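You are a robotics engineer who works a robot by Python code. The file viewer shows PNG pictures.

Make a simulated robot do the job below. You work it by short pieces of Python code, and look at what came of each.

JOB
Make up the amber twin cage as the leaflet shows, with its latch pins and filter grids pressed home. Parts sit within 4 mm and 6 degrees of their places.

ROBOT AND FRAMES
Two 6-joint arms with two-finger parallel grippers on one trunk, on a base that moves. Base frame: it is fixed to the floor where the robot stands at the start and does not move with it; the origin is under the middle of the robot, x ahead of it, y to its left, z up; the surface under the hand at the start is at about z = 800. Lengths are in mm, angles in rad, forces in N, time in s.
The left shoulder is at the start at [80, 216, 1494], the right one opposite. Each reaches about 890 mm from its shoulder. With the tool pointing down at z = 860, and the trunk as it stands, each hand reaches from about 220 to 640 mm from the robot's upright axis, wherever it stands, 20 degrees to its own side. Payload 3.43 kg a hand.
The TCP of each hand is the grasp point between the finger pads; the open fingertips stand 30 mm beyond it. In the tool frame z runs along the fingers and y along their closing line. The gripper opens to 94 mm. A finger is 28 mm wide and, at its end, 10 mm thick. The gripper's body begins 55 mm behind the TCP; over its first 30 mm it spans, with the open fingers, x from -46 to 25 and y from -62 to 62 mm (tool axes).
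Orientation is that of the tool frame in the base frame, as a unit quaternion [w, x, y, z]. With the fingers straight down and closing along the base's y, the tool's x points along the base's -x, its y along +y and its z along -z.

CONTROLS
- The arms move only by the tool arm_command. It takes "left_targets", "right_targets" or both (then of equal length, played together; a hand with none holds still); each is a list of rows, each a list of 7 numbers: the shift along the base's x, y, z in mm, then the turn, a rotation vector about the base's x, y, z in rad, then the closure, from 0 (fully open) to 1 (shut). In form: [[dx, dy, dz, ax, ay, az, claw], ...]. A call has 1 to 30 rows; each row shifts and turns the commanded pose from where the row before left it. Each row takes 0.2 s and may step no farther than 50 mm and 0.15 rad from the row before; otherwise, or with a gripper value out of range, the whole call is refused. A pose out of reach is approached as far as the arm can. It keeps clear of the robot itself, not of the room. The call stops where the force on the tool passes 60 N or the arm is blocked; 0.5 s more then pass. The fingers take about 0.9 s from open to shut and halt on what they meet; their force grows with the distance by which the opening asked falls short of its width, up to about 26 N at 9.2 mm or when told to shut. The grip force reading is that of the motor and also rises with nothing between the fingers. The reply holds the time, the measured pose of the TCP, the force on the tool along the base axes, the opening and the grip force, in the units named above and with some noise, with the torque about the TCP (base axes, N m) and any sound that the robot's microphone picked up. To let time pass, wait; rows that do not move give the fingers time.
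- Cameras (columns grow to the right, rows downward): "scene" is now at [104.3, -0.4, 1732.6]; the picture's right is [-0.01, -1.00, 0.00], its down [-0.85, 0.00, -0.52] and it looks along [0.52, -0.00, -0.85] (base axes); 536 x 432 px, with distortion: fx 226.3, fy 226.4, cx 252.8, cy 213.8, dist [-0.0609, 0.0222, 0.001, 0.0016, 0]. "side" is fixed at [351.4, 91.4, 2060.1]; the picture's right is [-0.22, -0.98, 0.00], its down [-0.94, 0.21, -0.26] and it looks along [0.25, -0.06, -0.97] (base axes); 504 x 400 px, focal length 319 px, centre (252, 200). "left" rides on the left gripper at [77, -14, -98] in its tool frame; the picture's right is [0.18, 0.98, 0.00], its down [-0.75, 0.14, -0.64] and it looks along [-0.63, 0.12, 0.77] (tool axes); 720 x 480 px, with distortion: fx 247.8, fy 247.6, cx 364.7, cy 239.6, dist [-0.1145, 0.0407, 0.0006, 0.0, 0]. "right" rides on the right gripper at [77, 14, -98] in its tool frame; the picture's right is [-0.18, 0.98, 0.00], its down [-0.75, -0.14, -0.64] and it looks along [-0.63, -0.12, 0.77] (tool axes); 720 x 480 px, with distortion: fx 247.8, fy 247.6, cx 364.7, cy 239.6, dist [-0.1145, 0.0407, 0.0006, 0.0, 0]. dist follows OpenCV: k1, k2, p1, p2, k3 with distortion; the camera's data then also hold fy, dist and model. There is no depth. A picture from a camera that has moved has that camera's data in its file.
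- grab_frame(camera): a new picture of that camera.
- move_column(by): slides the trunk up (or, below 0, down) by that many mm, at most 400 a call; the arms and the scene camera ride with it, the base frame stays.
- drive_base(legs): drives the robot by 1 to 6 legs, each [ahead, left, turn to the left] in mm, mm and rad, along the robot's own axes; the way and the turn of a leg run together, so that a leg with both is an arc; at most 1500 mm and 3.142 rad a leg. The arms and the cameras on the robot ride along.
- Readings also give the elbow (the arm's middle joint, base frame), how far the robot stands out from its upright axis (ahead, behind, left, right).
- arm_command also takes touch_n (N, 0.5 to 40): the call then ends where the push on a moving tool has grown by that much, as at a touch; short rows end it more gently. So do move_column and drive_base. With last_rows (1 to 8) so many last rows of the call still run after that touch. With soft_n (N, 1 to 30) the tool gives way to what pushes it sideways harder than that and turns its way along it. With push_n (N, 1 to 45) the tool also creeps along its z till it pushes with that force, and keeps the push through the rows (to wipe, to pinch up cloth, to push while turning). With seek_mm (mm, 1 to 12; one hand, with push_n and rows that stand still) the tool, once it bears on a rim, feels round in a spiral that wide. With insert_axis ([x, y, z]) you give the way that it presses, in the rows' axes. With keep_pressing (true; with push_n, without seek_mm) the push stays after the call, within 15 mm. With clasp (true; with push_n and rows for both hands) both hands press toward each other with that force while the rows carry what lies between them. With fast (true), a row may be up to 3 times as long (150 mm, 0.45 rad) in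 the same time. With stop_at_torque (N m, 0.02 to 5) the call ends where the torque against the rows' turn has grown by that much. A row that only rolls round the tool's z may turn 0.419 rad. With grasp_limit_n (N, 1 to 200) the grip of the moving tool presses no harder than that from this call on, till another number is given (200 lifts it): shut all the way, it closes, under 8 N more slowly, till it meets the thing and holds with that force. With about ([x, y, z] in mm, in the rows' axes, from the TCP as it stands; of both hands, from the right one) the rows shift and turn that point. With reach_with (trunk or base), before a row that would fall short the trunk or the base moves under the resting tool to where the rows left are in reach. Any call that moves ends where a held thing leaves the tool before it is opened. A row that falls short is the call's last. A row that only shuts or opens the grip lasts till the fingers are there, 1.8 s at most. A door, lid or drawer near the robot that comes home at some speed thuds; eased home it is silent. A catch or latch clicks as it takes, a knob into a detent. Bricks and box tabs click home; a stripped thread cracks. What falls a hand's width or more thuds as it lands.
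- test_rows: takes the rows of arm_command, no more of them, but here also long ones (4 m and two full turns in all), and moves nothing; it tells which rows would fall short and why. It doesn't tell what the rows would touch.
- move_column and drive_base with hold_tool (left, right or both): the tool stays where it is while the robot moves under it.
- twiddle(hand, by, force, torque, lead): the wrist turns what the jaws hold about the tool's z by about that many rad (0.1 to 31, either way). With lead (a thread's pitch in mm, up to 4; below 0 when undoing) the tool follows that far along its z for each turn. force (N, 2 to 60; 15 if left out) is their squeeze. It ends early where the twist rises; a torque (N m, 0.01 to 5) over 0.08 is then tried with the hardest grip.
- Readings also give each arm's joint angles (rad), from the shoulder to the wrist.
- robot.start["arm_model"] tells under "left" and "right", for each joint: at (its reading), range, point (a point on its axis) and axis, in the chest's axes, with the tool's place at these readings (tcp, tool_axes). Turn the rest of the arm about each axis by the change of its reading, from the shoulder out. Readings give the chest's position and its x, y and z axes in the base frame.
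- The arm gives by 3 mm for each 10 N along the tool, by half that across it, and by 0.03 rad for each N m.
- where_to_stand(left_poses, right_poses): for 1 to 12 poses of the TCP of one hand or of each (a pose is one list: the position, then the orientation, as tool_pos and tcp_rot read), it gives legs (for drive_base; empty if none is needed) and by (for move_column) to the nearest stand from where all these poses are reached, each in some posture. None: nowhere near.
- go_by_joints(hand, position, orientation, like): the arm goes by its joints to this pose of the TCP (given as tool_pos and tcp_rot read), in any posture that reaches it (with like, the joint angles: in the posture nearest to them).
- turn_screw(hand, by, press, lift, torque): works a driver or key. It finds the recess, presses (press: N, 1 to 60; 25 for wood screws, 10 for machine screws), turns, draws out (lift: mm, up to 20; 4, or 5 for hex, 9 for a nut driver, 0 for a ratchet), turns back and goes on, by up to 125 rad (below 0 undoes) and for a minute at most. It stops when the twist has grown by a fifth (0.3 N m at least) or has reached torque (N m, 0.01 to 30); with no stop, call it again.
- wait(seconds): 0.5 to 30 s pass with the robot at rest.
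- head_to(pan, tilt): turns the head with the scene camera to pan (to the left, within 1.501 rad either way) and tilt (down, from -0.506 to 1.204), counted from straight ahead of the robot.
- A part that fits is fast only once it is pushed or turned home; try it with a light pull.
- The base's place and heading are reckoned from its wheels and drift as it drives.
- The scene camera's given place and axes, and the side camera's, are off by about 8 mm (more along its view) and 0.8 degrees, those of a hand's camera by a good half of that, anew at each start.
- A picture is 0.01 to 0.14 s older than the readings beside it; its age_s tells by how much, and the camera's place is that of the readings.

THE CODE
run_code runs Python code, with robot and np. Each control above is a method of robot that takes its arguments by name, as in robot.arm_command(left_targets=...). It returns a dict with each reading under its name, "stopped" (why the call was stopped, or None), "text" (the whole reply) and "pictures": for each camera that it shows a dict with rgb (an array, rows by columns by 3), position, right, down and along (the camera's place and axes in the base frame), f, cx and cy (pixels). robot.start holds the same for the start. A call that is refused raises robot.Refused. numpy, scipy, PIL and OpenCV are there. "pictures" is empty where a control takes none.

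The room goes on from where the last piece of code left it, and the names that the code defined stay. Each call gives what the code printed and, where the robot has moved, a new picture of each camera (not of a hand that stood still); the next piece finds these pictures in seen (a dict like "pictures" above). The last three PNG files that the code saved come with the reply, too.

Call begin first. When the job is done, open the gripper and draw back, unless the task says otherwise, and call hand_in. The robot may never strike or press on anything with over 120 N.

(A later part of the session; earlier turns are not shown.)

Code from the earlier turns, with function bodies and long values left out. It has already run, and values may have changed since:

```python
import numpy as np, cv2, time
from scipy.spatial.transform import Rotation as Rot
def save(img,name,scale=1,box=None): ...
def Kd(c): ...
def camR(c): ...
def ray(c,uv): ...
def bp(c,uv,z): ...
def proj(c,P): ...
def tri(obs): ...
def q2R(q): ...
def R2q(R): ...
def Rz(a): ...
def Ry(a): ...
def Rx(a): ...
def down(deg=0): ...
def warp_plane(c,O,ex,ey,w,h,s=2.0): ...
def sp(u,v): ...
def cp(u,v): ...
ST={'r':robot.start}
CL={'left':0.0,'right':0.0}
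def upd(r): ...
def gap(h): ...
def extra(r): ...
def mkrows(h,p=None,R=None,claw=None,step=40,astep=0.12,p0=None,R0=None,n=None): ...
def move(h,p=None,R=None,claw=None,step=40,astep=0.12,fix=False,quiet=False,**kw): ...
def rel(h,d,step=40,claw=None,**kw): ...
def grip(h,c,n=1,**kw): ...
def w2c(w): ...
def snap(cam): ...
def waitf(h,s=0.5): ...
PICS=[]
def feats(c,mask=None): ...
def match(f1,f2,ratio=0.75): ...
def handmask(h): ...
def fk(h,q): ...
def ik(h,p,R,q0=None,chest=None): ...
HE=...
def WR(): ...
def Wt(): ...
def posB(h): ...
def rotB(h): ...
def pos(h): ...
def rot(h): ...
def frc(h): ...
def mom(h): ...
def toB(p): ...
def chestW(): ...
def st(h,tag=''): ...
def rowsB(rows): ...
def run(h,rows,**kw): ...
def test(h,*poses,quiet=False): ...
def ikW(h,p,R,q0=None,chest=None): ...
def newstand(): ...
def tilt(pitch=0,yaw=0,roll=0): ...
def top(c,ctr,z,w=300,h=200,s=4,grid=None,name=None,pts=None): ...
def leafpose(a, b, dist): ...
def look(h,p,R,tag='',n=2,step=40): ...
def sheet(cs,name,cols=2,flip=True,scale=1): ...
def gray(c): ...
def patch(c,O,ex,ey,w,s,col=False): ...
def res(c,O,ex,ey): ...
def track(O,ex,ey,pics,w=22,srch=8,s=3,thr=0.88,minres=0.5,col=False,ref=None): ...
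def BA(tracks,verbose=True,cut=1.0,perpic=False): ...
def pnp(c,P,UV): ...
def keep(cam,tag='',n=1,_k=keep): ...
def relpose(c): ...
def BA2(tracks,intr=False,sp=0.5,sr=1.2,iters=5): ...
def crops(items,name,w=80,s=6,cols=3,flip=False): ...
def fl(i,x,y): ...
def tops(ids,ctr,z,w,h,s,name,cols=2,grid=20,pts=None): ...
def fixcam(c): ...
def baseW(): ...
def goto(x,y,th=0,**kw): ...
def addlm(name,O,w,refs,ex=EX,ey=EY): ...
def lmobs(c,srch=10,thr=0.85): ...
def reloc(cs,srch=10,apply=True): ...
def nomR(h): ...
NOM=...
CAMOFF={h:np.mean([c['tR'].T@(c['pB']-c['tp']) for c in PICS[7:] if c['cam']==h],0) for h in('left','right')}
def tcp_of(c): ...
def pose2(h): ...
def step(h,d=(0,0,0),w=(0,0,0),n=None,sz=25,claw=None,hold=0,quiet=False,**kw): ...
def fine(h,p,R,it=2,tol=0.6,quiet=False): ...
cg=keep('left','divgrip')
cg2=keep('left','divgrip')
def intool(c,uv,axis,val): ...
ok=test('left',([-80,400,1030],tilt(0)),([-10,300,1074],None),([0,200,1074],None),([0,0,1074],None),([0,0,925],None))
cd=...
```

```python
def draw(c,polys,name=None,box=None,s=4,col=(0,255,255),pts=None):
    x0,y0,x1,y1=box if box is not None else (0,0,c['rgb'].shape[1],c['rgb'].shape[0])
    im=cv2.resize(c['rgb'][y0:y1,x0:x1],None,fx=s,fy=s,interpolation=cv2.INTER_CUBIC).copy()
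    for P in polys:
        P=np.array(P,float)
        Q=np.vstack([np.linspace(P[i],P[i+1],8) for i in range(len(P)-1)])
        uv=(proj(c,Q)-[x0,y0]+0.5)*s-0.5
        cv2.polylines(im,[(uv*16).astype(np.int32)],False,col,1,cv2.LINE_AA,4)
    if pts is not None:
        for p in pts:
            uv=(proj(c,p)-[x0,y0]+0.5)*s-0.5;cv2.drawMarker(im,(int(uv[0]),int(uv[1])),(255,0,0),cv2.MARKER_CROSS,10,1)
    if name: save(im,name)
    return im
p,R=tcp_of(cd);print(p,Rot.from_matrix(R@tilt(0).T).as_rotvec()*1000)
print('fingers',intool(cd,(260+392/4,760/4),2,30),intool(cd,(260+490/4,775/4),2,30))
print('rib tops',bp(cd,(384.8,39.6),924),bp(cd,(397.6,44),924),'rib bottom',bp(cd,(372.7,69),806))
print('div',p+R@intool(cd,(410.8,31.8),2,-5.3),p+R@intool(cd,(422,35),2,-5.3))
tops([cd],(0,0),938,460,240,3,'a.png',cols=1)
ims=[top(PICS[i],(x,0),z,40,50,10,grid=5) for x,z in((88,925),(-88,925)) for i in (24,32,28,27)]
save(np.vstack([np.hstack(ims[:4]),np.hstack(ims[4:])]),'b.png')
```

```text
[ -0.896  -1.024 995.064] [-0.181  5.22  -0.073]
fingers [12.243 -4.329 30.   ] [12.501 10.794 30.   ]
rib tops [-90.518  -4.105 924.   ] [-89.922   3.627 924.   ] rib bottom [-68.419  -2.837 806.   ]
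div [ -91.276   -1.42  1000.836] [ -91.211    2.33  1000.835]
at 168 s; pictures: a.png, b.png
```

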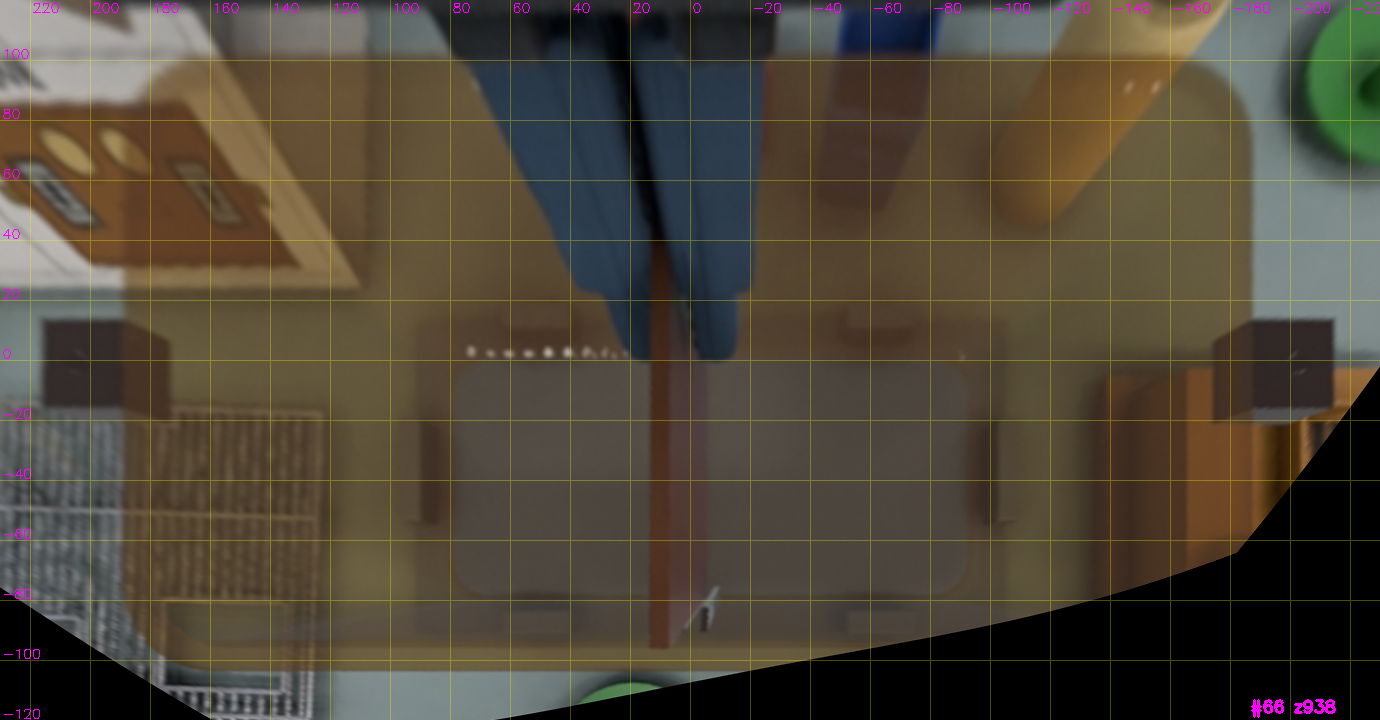

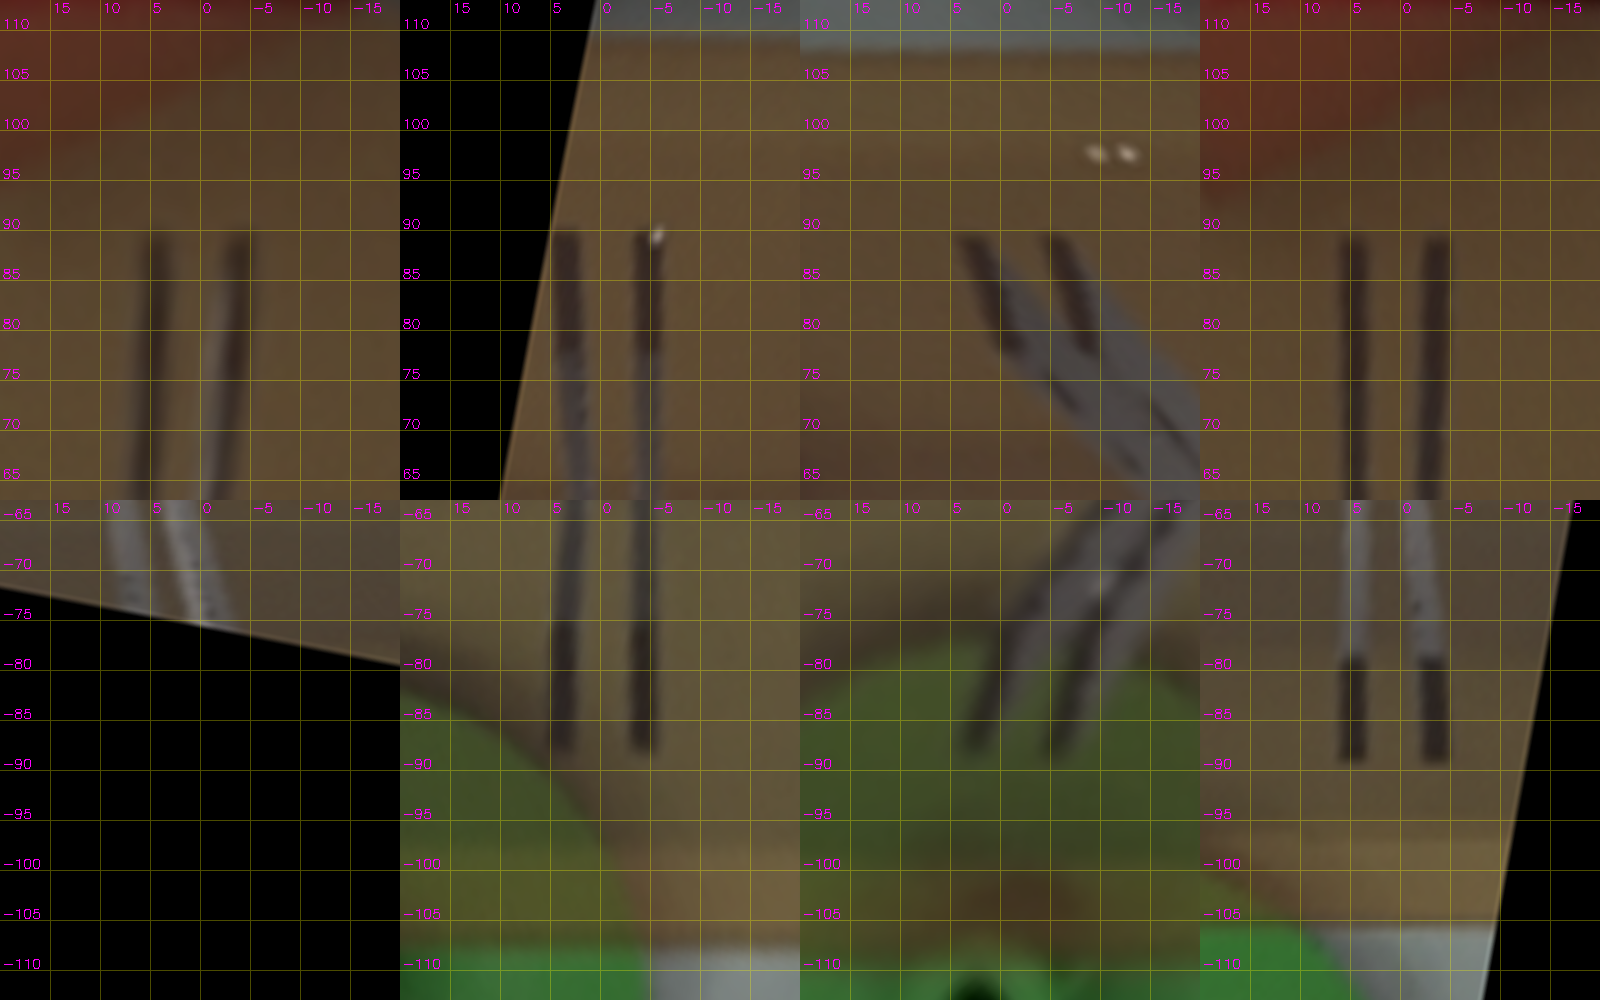

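```python
step('left',[0.3,0.2,-35],w=[0,-0.004,0],sz=8,touch_n=4)
c=keep('left','div',n=2)
if not ST['r']['stopped']:
    step('left',[0,0,-38],sz=2,touch_n=4)
waitf('left');c2=keep('left','div',n=2)
save(np.hstack([c['rgb'][:150,330:460],c2['rgb'][:150,330:460]]),'a.png',5)
```

```text
left pos [ -0.1  -0.5 958.7] yaw 0.0 z [ 0.002 -0.    -1.   ] F [-0.5  0.9 -1.3] M [ 0.    0.01 -0.01] gap 8.0 grip 26.3 stop: None t 169.7
 left pos [ -0.3   0.2 922.7] yaw -0.1 z [ 0.  0. -1.] F [ 1.4  0.1 -0.3] M [-0.01  0.08 -0.05] gap 8.0 grip 26.4 stop: None t 173.9
wait left pos [ -0.4   0.2 922.7] yaw -0.1 z [ 0.  0. -1.] F [ 1.5 -0.6 -0.6] M [ 0.03  0.08 -0.01] gap 8.0 grip 25.5 stop: None t 174.4
at 174 s; pictures: scene, left, side, a.png
```

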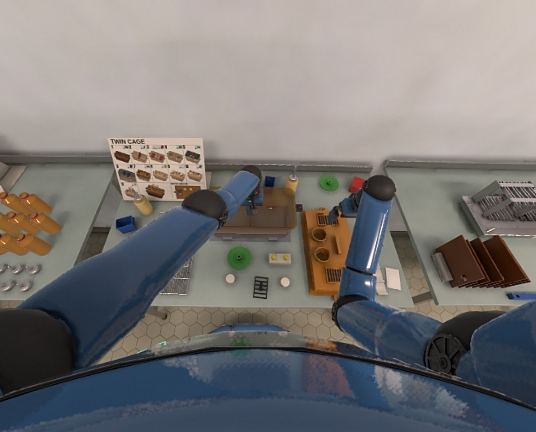

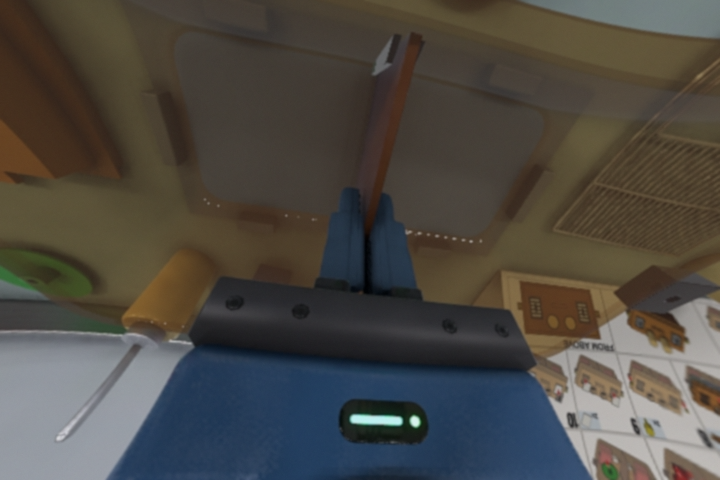

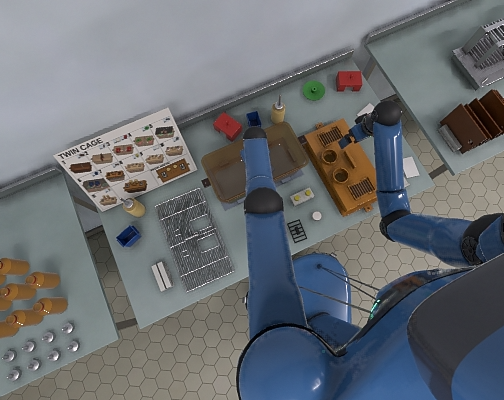

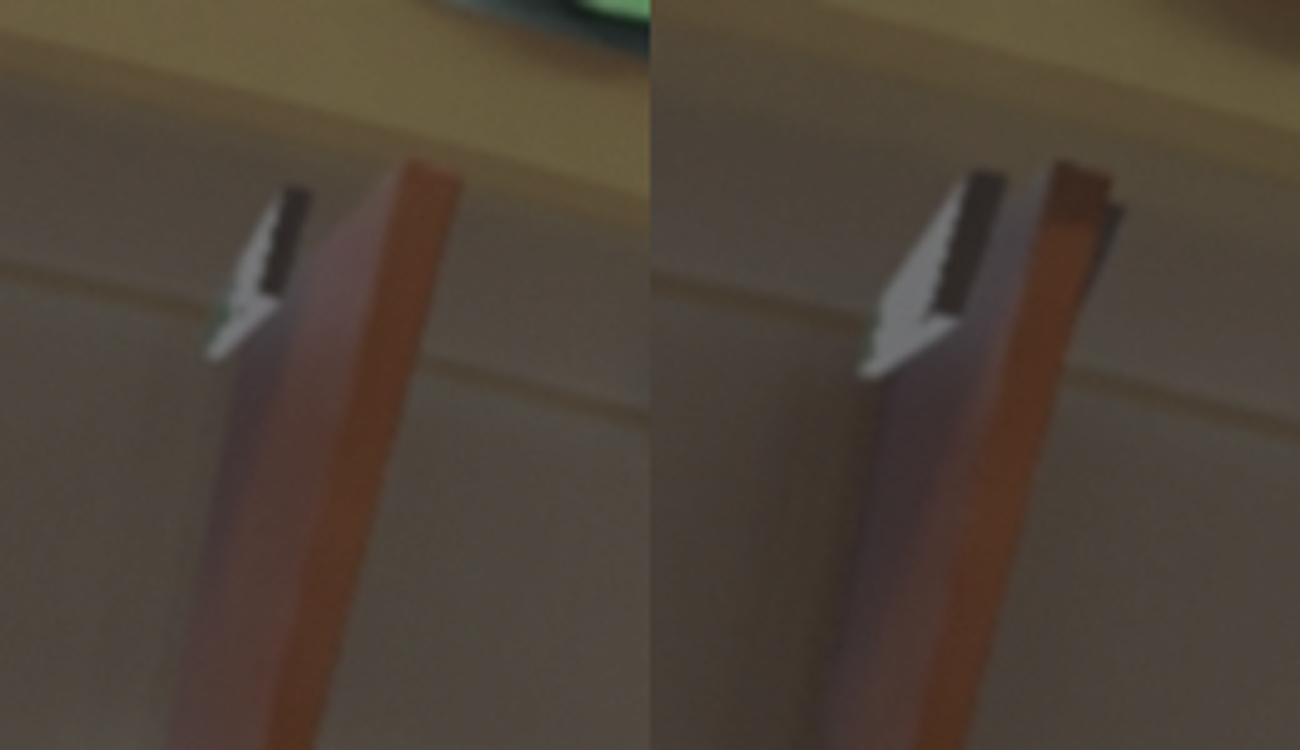

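```python
step('left',[0.4,0,-8],sz=1,touch_n=5);waitf('left')
c2=keep('left','div',n=2);print(pose2('left')[0])
save(c2['rgb'][:250,280:460],'a.png',4)
```

```text
left pos [ -0.4   0.2 922.7] yaw -0.1 z [ 0.  0. -1.] F [3.  0.  0.6] M [ 0.03  0.05 -0.01] gap 8.0 grip 25.6 stop: None t 174.8
   >> left hand out of reach, approached as far as the arm can: row 1 (row 1: the arm is stretched; short by 3.0 mm and 0.0 rad)
wait left pos [ -0.4   0.2 922.7] yaw -0.1 z [ 0.  0. -1.] F [ 3.1 -0.1  0.8] M [0.   0.02 0.05] gap 8.0 grip 25.6 stop: None t 175.3
[ -1.379   0.872 923.552]
at 175 s; pictures: scene, side, a.png
```

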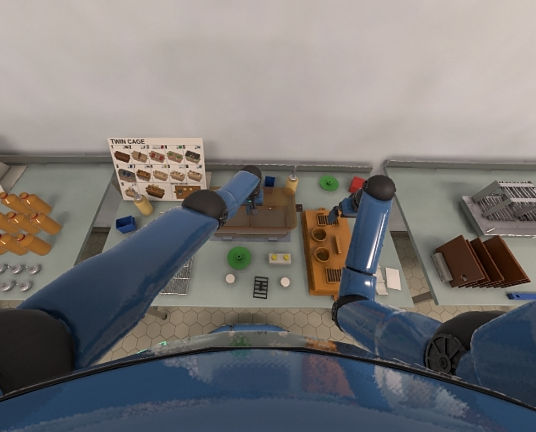

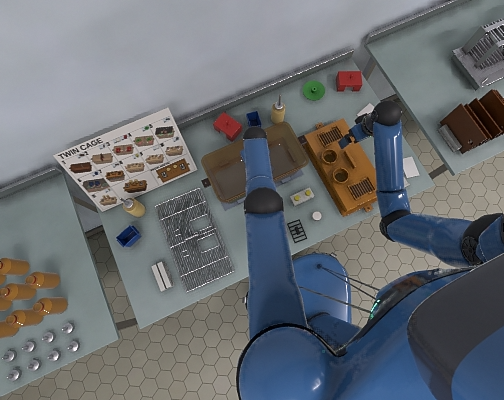

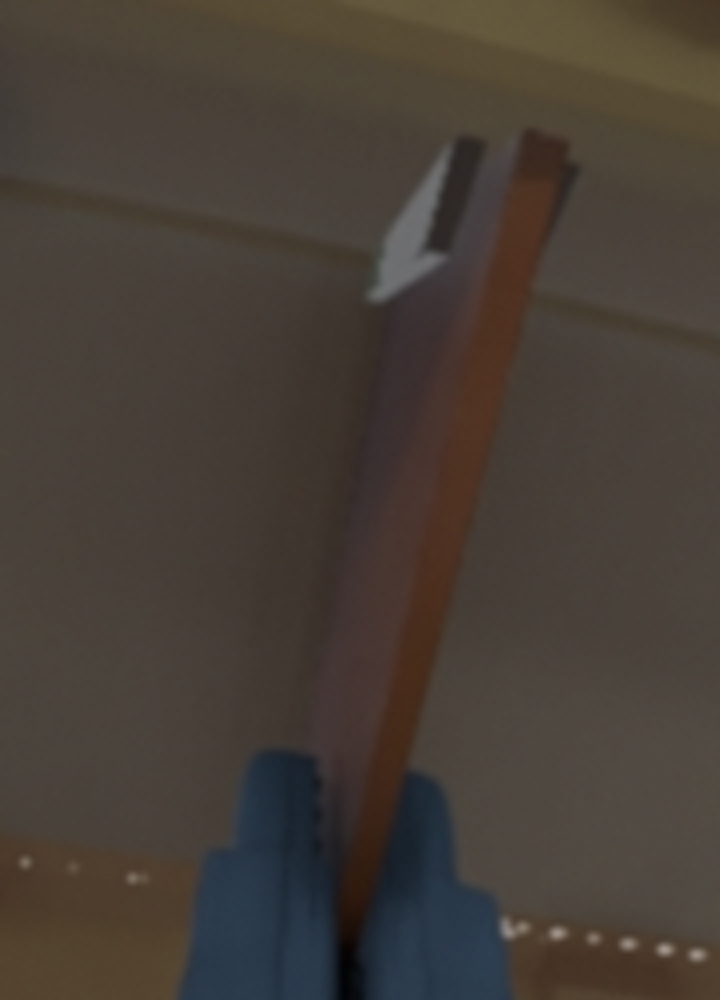

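```python
grip('left',w2c(30));step('left',[0,0,80],sz=15)
upd(robot.wait(seconds=0.5));e1=keep('left','div')
move('left',[-10,30,1030],tilt(0),claw=0,quiet=True)
e2=look('left',[0,-20,1030],tilt(0,-90),'div')
e3=look('left',[0,-140,1030],tilt(0,-90),'div')
tops([e1,e2,e3],(0,0),929,60,230,6,'a.png',cols=3,grid=10)
sheet([e1,e2,e3],'b.png')
```

```text
grip left pos [ -2.8   0.2 922.7] yaw -0.1 z [ 0.002  0.002 -1.   ] F [-0.5 -0.5  0.2] M [-0.01  0.    0.01] gap 29.7 grip 0.0 stop: None t 176.1
 left pos [  -1.2   -0.5 1001.9] yaw -0.1 z [ 0.004  0.002 -1.   ] F [0.8 0.1 0.7] M [ 0.01 -0.    0.  ] gap 29.7 grip 0.1 stop: None t 177.8
skip [0, -140, 1030]
Traceback (most recent call last):
  File "code34", line 7, in <module>
    tops([e1,e2,e3],(0,0),929,60,230,6,'a.png',cols=3,grid=10)
    ~~~~^^^^^^^^^^^^^^^^^^^^^^^^^^^^^^^^^^^^^^^^^^^^^^^^^^^^^^
  File "code22", line 6, in tops
    im=top(c,ctr,z,w,h,s,grid=grid,pts=pts);cv2.putText(im,'#%d z%g'%(c['id'],z),(im.shape[1]-130,im.shape[0]-8),0,0.55,(255,0,255),2);ims.append(im)
TypeError: 'NoneType' object is not subscriptable
at 183 s; pictures: scene, left, side
```

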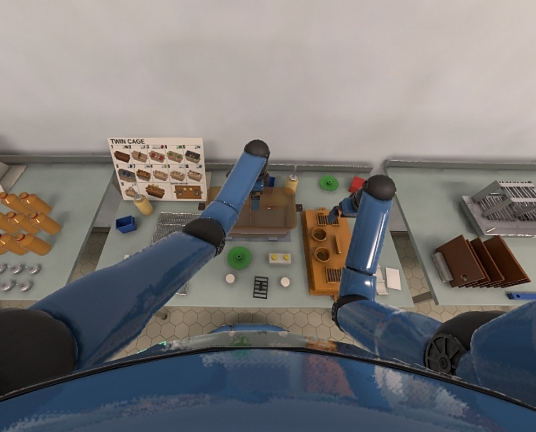

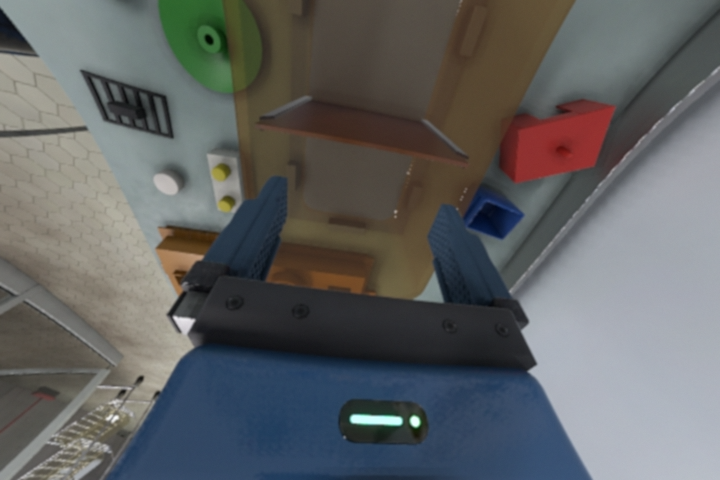

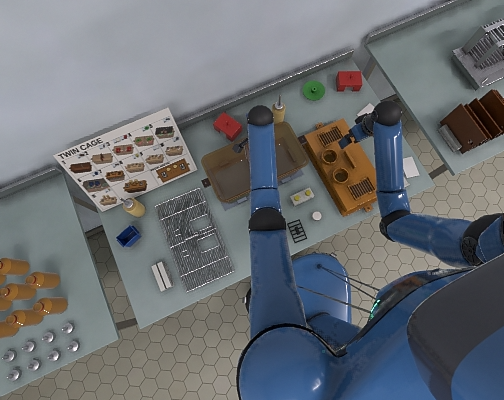

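```python
def vplane(c,ctr,ex,w,h,s,grid=10):
    ex=np.array(ex,float);ctr=np.array(ctr,float)
    im=warp_plane(c,ctr,ex,[0,0,1],w,h,s);H,W=im.shape[:2];o=im.copy();a0=ctr@ex
    for z in np.arange(np.ceil((ctr[2]-h/2)/grid)*grid,ctr[2]+h/2,grid):
        v=int(round(H/2-(z-ctr[2])*s));cv2.line(o,(0,v),(W,v),(255,255,0),1)
        for k in(im,o): cv2.putText(k,'%d'%z,(2,v-2),0,0.42,(255,0,255),1)
    for a in np.arange(np.ceil((a0-w/2)/grid)*grid,a0+w/2,grid):
        u=int(round(W/2+(a-a0)*s));cv2.line(o,(u,0),(u,H),(255,255,0),1)
        for k in(im,o): cv2.putText(k,'%d'%a,(u+2,12),0,0.42,(255,0,255),1)
    return cv2.addWeighted(im,0.75,o,0.25,0)
e3=look('left',[0,110,1030],tilt(0,-90),'div')
move('left',[-60,300,1050],tilt(0,0),quiet=True)
e4=look('right',[0,-100,1040],tilt(0,90),'div')
save(np.vstack([vplane(e3,(0,2,870),(1,0,0),220,160,5),vplane(e4,(0,-2,870),(1,0,0),220,160,5)]),'a.png')
tops([e1,e2,e3,e4],(0,0),929,60,230,6,'b.png',cols=4,grid=10)
```

```text
!! off target by [-2.535  1.929 -2.7  ]
at 192 s; pictures: scene, right, left, side, a.png, b.png
```

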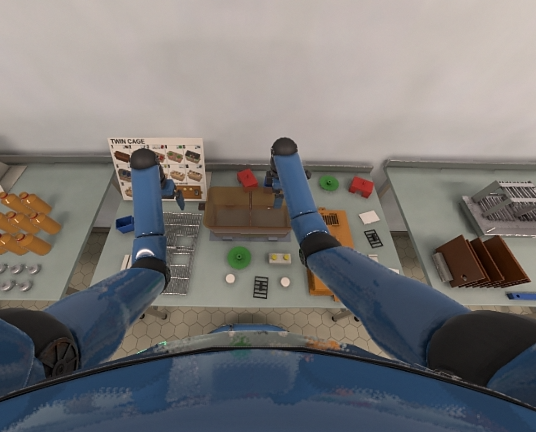

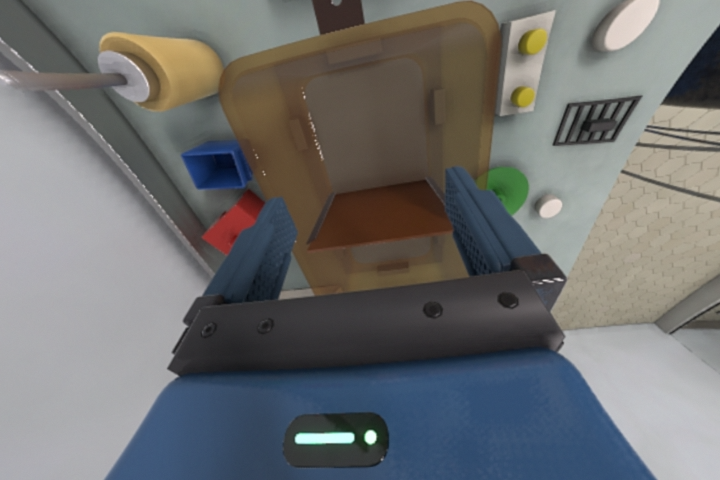

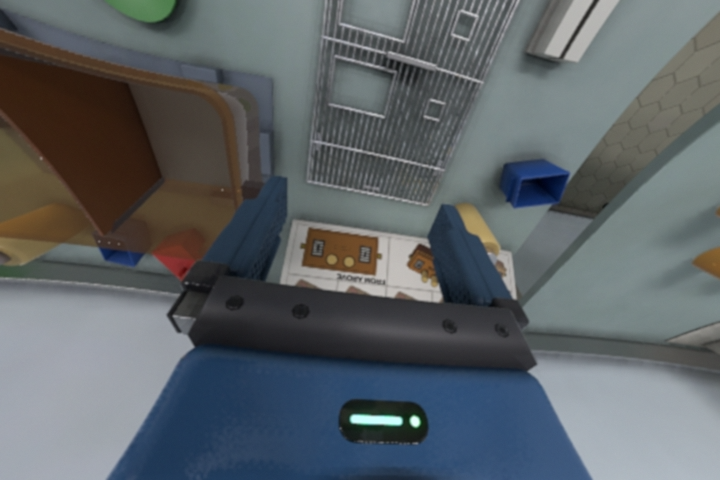

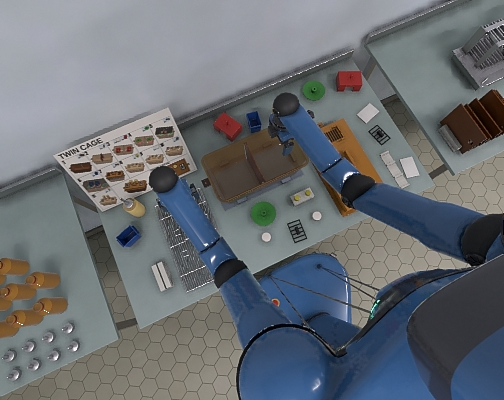

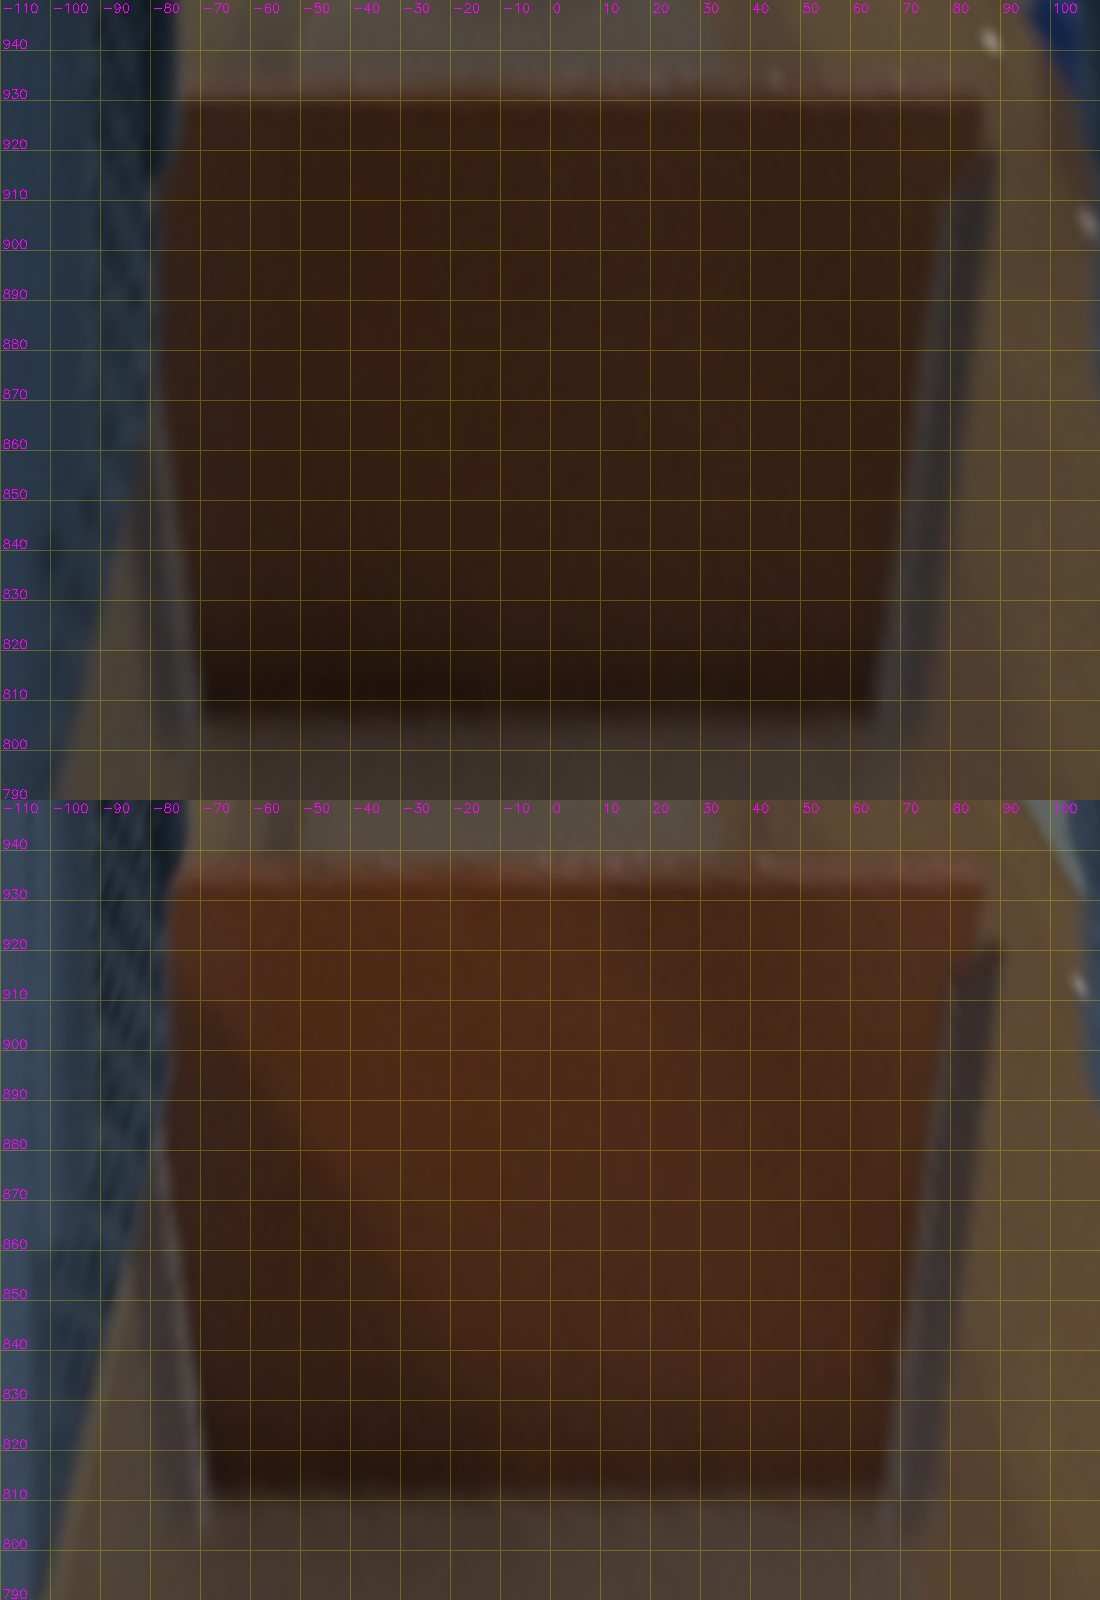

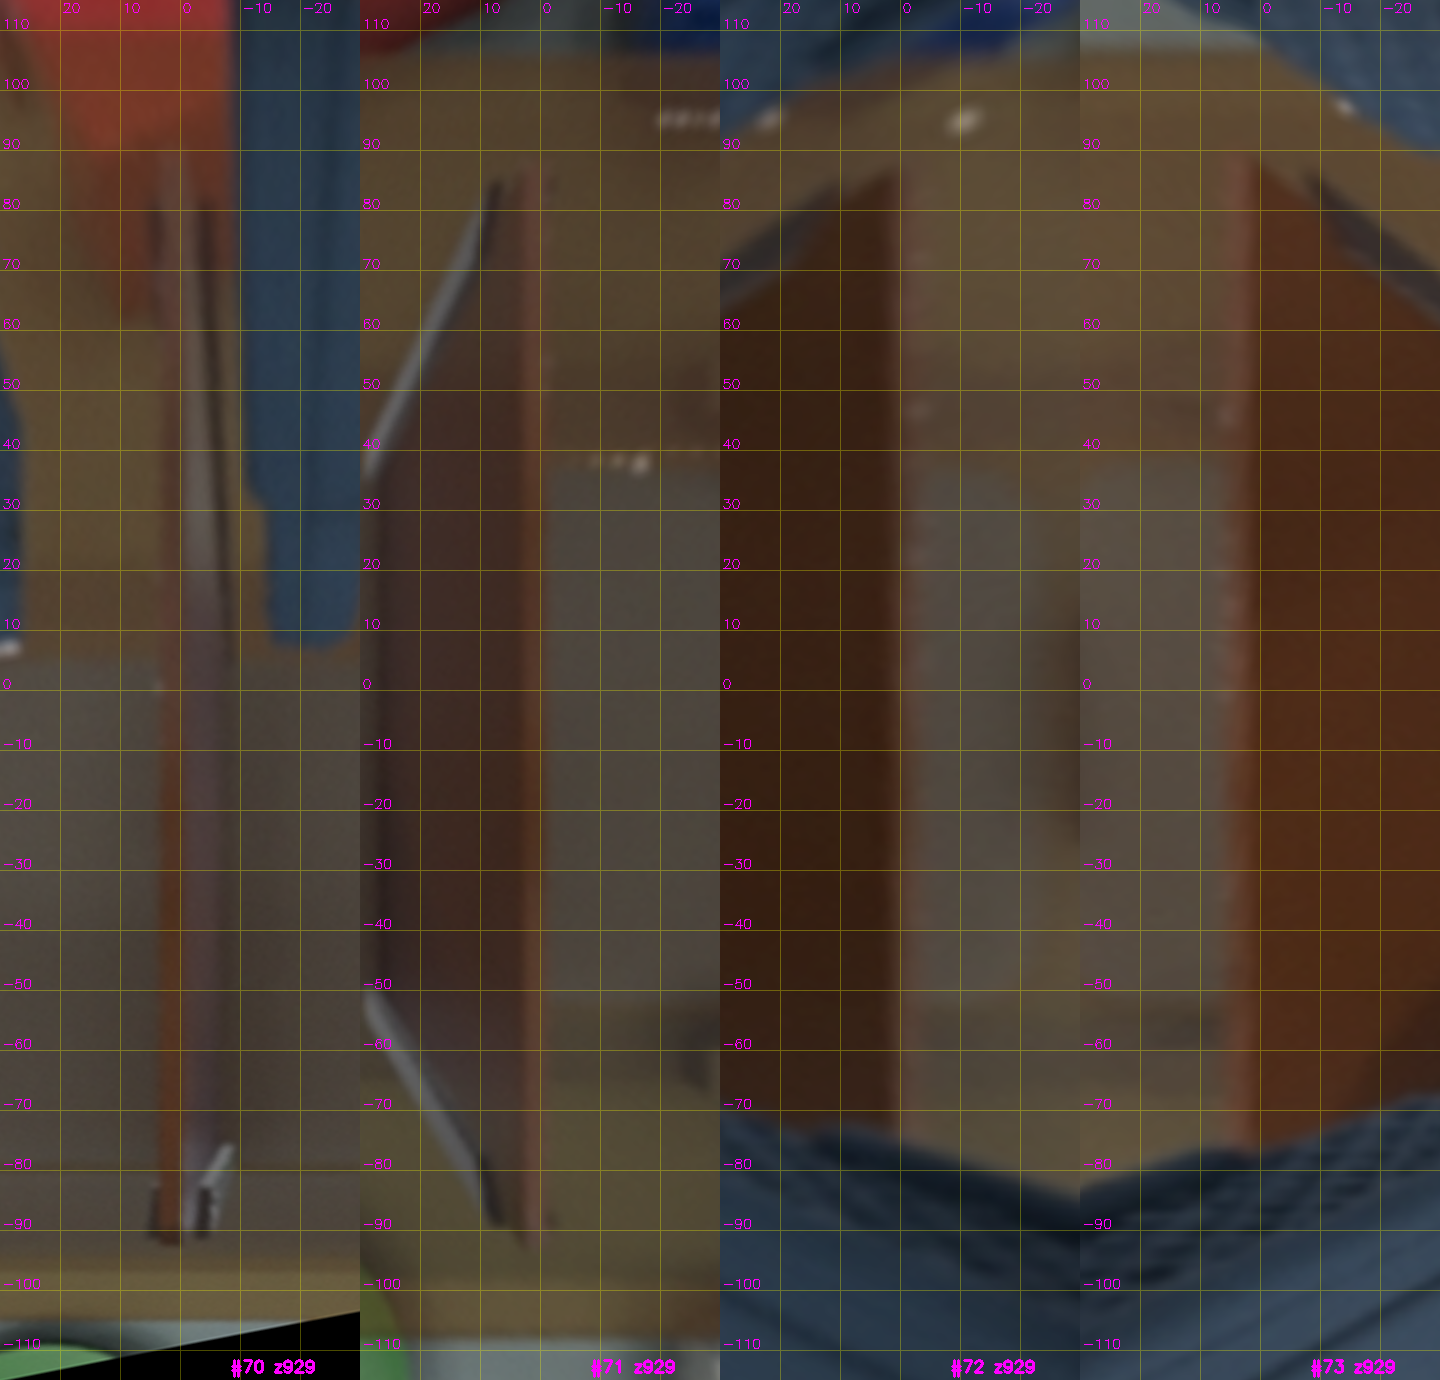

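```python
move('right',[-120,-300,1040],tilt(0,0),quiet=True)
test('left',([-250,450,1000],tilt(0,0)),([-440,480,930],tilt(0,-40)),([-440,480,880],tilt(0,-70)))
move('left',[-250,450,1000],tilt(0,0),quiet=True)
u1=look('left',[-440,480,930],tilt(0,-40),'under')
u2=look('left',[-430,480,880],tilt(0,-85),'under')
save(np.vstack([u1['rgb'][:330][::-1,::-1],u2['rgb'][:330][::-1,::-1]]),'a.png',2)
```

```text
left 6 rows: every row is in reach
at 202 s; pictures: scene, right, left, side, a.png
```

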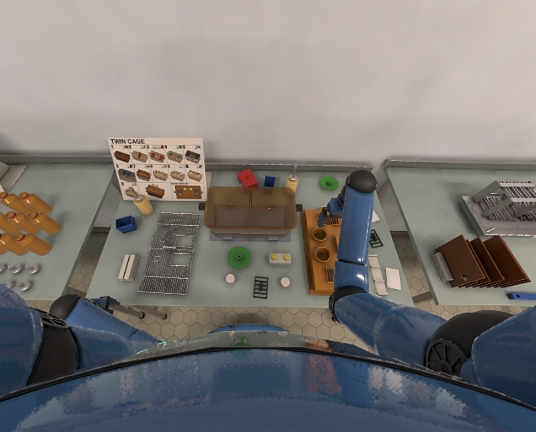

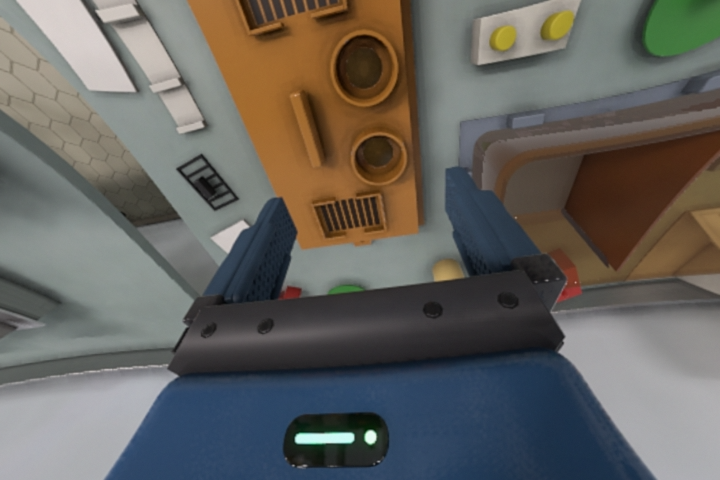

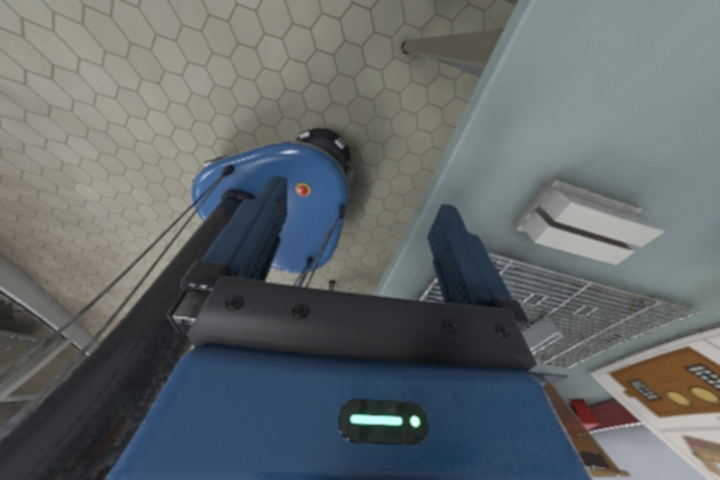

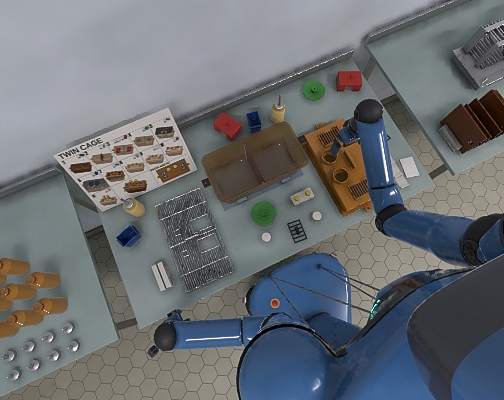

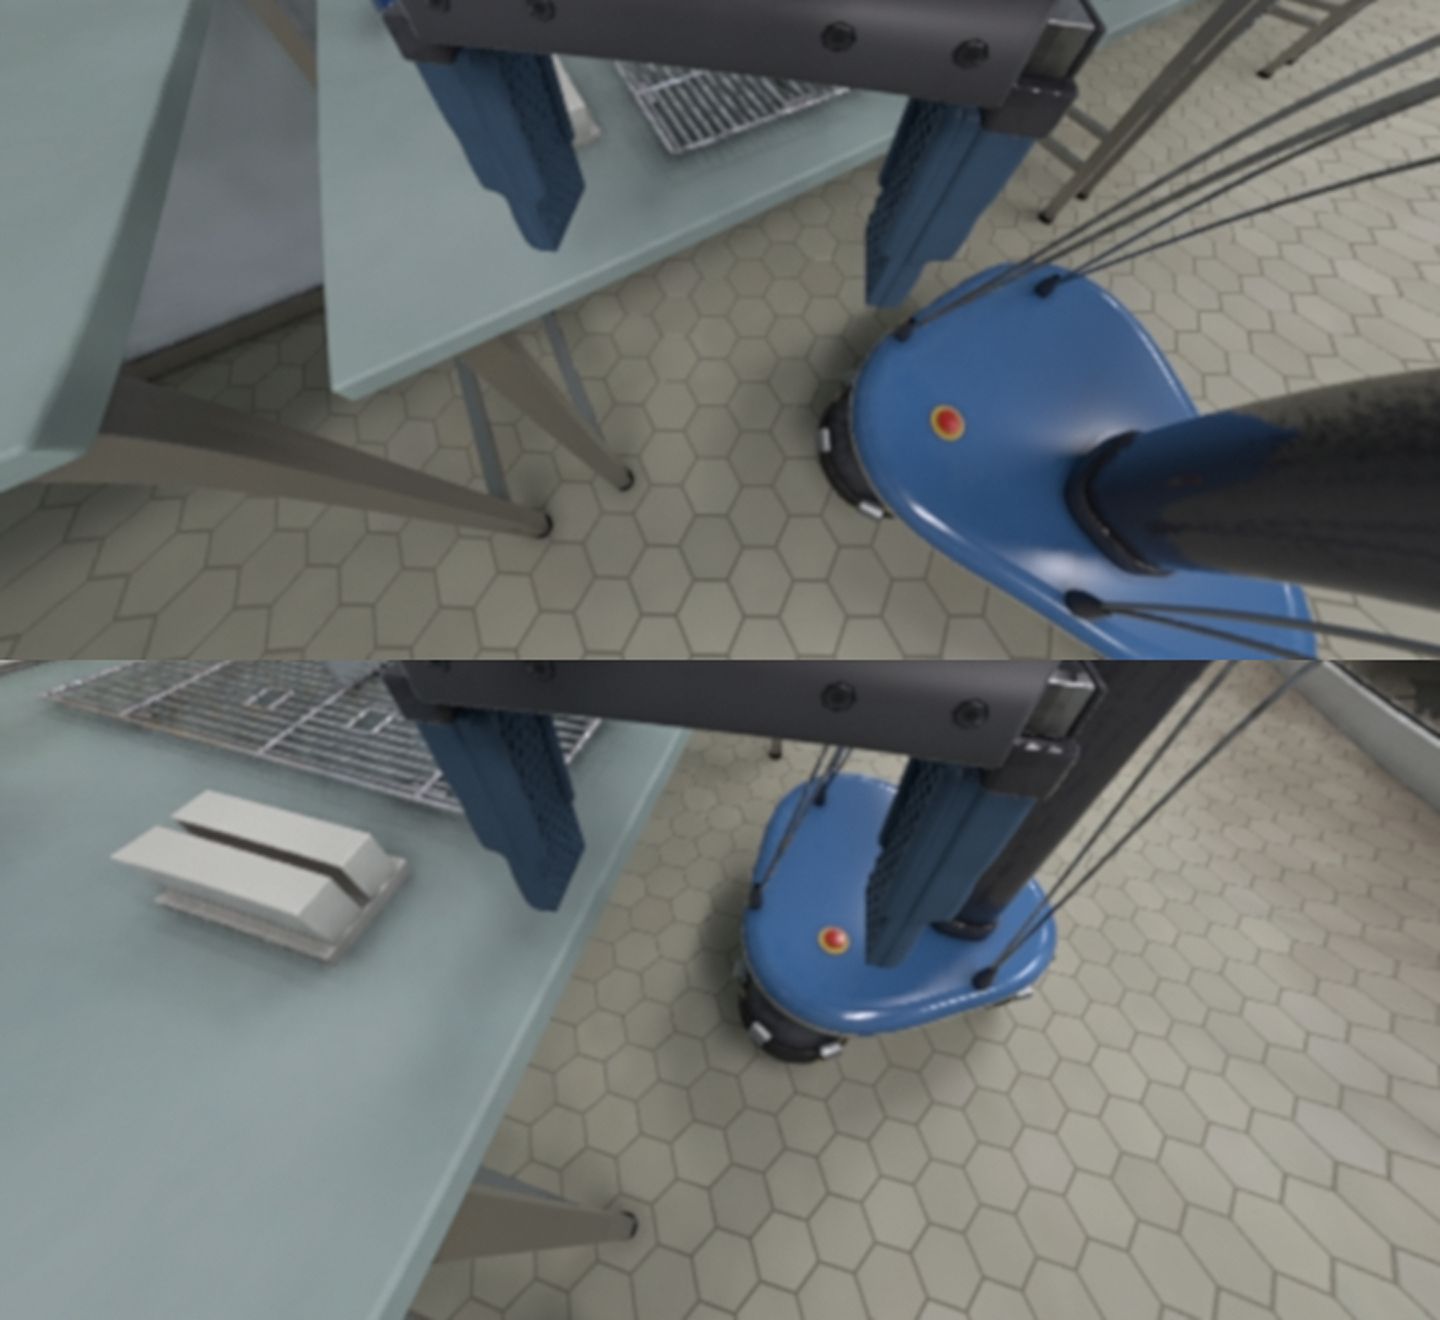

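```python
def f2(c,x,y): return (c,(719-x/2,329-(y%660)/2))
print('attach L',tri([f2(u1,905,332),f2(u2,755,898)]),'attach R',tri([f2(u1,1045,290),f2(u2,821,798)]))
print('leg L',bp(*f2(u1,625,480),0),bp(*f2(u2,628,1224),0),'leg R',bp(*f2(u1,1045,217),0),bp(*f2(u2,775,754),0),'next',bp(*f2(u1,1082,197),0))
for z in (250,300,350): print(z,bp(*f2(u1,905,332),z),bp(*f2(u1,1045,290),z),'front',bp(*f2(u2,745,930),z),bp(*f2(u2,770,810),z))
print('wheel',bp(*f2(u1,820,440),60),bp(*f2(u2,800,1062),60),bp(*f2(u2,740,1010),60))
for a,b in [((905,328),(1430,42)),((905,328),(1430,90)),((1045,290),(1430,95)),((1045,290),(1430,160))]:
    va=ray(*f2(u1,*a))[0];vb=ray(*f2(u1,*b))[0];n=np.cross(va,vb);p=u1['position']
    print([ (y,round(p[0]-(n[1]*(y-p[1])+n[2]*(790-p[2]))/n[0])) for y in (100,50,0,-50,-100)])
print(baseW())
```

```text
attach L (array([-399.386,   92.135,  262.463]), [0.1, 0.1]) attach R (array([-475.168, -163.163,  281.902]), [0.49, 0.49])
leg L [-322.926  596.84     0.   ] [-325.919  598.697    0.   ] leg R [-322.27  -605.587    0.   ] [-324.124 -603.057    0.   ] next [-333.633 -760.082    0.   ]
250 [-397.666   85.246  250.   ] [-473.264 -192.781  250.   ] front [-396.508  150.999  250.   ] [-380.776 -131.894  250.   ]
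300 [-404.891  113.196  300.   ] [-475.66 -147.07  300.  ] front [-400.358  179.202  300.   ] [-385.698  -84.422  300.   ]
350 [-412.116  141.146  350.   ] [-478.055 -101.359  350.   ] front [-404.209  207.405  350.   ] [-390.62  -36.95  350.  ]
wheel [-447.777  257.04    60.   ] [-541.853  281.189   60.   ] [-413.969  215.881   60.   ]
[(100, -492), (50, -495), (0, -498), (-50, -501), (-100, -504)]
[(100, -509), (50, -516), (0, -522), (-50, -528), (-100, -534)]
[(100, -518), (50, -523), (0, -528), (-50, -533), (-100, -538)]
[(100, -541), (50, -552), (0, -562), (-50, -573), (-100, -583)]
(np.float64(-619.3830271173939), np.float64(-6.068203658579989), np.float64(0.004938796884617689))
at 202 s; pictures: none, as the robot has not moved
```

```python
move('left',[-400,480,980],tilt(0,-40),quiet=True);move('left',[-150,330,1030],tilt(0,0),quiet=True)
print('hut1 spindle',tri([fl(24,320,72),fl(25,1207,113),fl(27,1311,536),fl(29,1317,793),(PICS[71],(569,152))]))
print('hut2 spindle',tri([fl(56,512,146),fl(54,1256,379),fl(60,851,410)]))
crops([(PICS[24],(395,245)),(PICS[25],(230,205)),(PICS[27],(140,110)),(PICS[71],(555,140)),(PICS[29],(125,190)),(PICS[18],(155,220))],'a.png',w=130,s=4)
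crops([(PICS[56],(210,165)),(PICS[54],(190,262)),(PICS[60],(575,228)),(PICS[59],(660,210)),(PICS[56],(322,155)),(PICS[56],(650,100))],'b.png',w=130,s=4)
```

```text
hut1 spindle (array([236.272,  19.068, 856.614]), [3.02, 5.78, 3.61, 1.36, 1.16])
hut2 spindle (array([ 195.048, -552.761,  871.597]), [0.99, 4.36, 4.77])
at 205 s; pictures: scene, left, side, a.png, b.png
```

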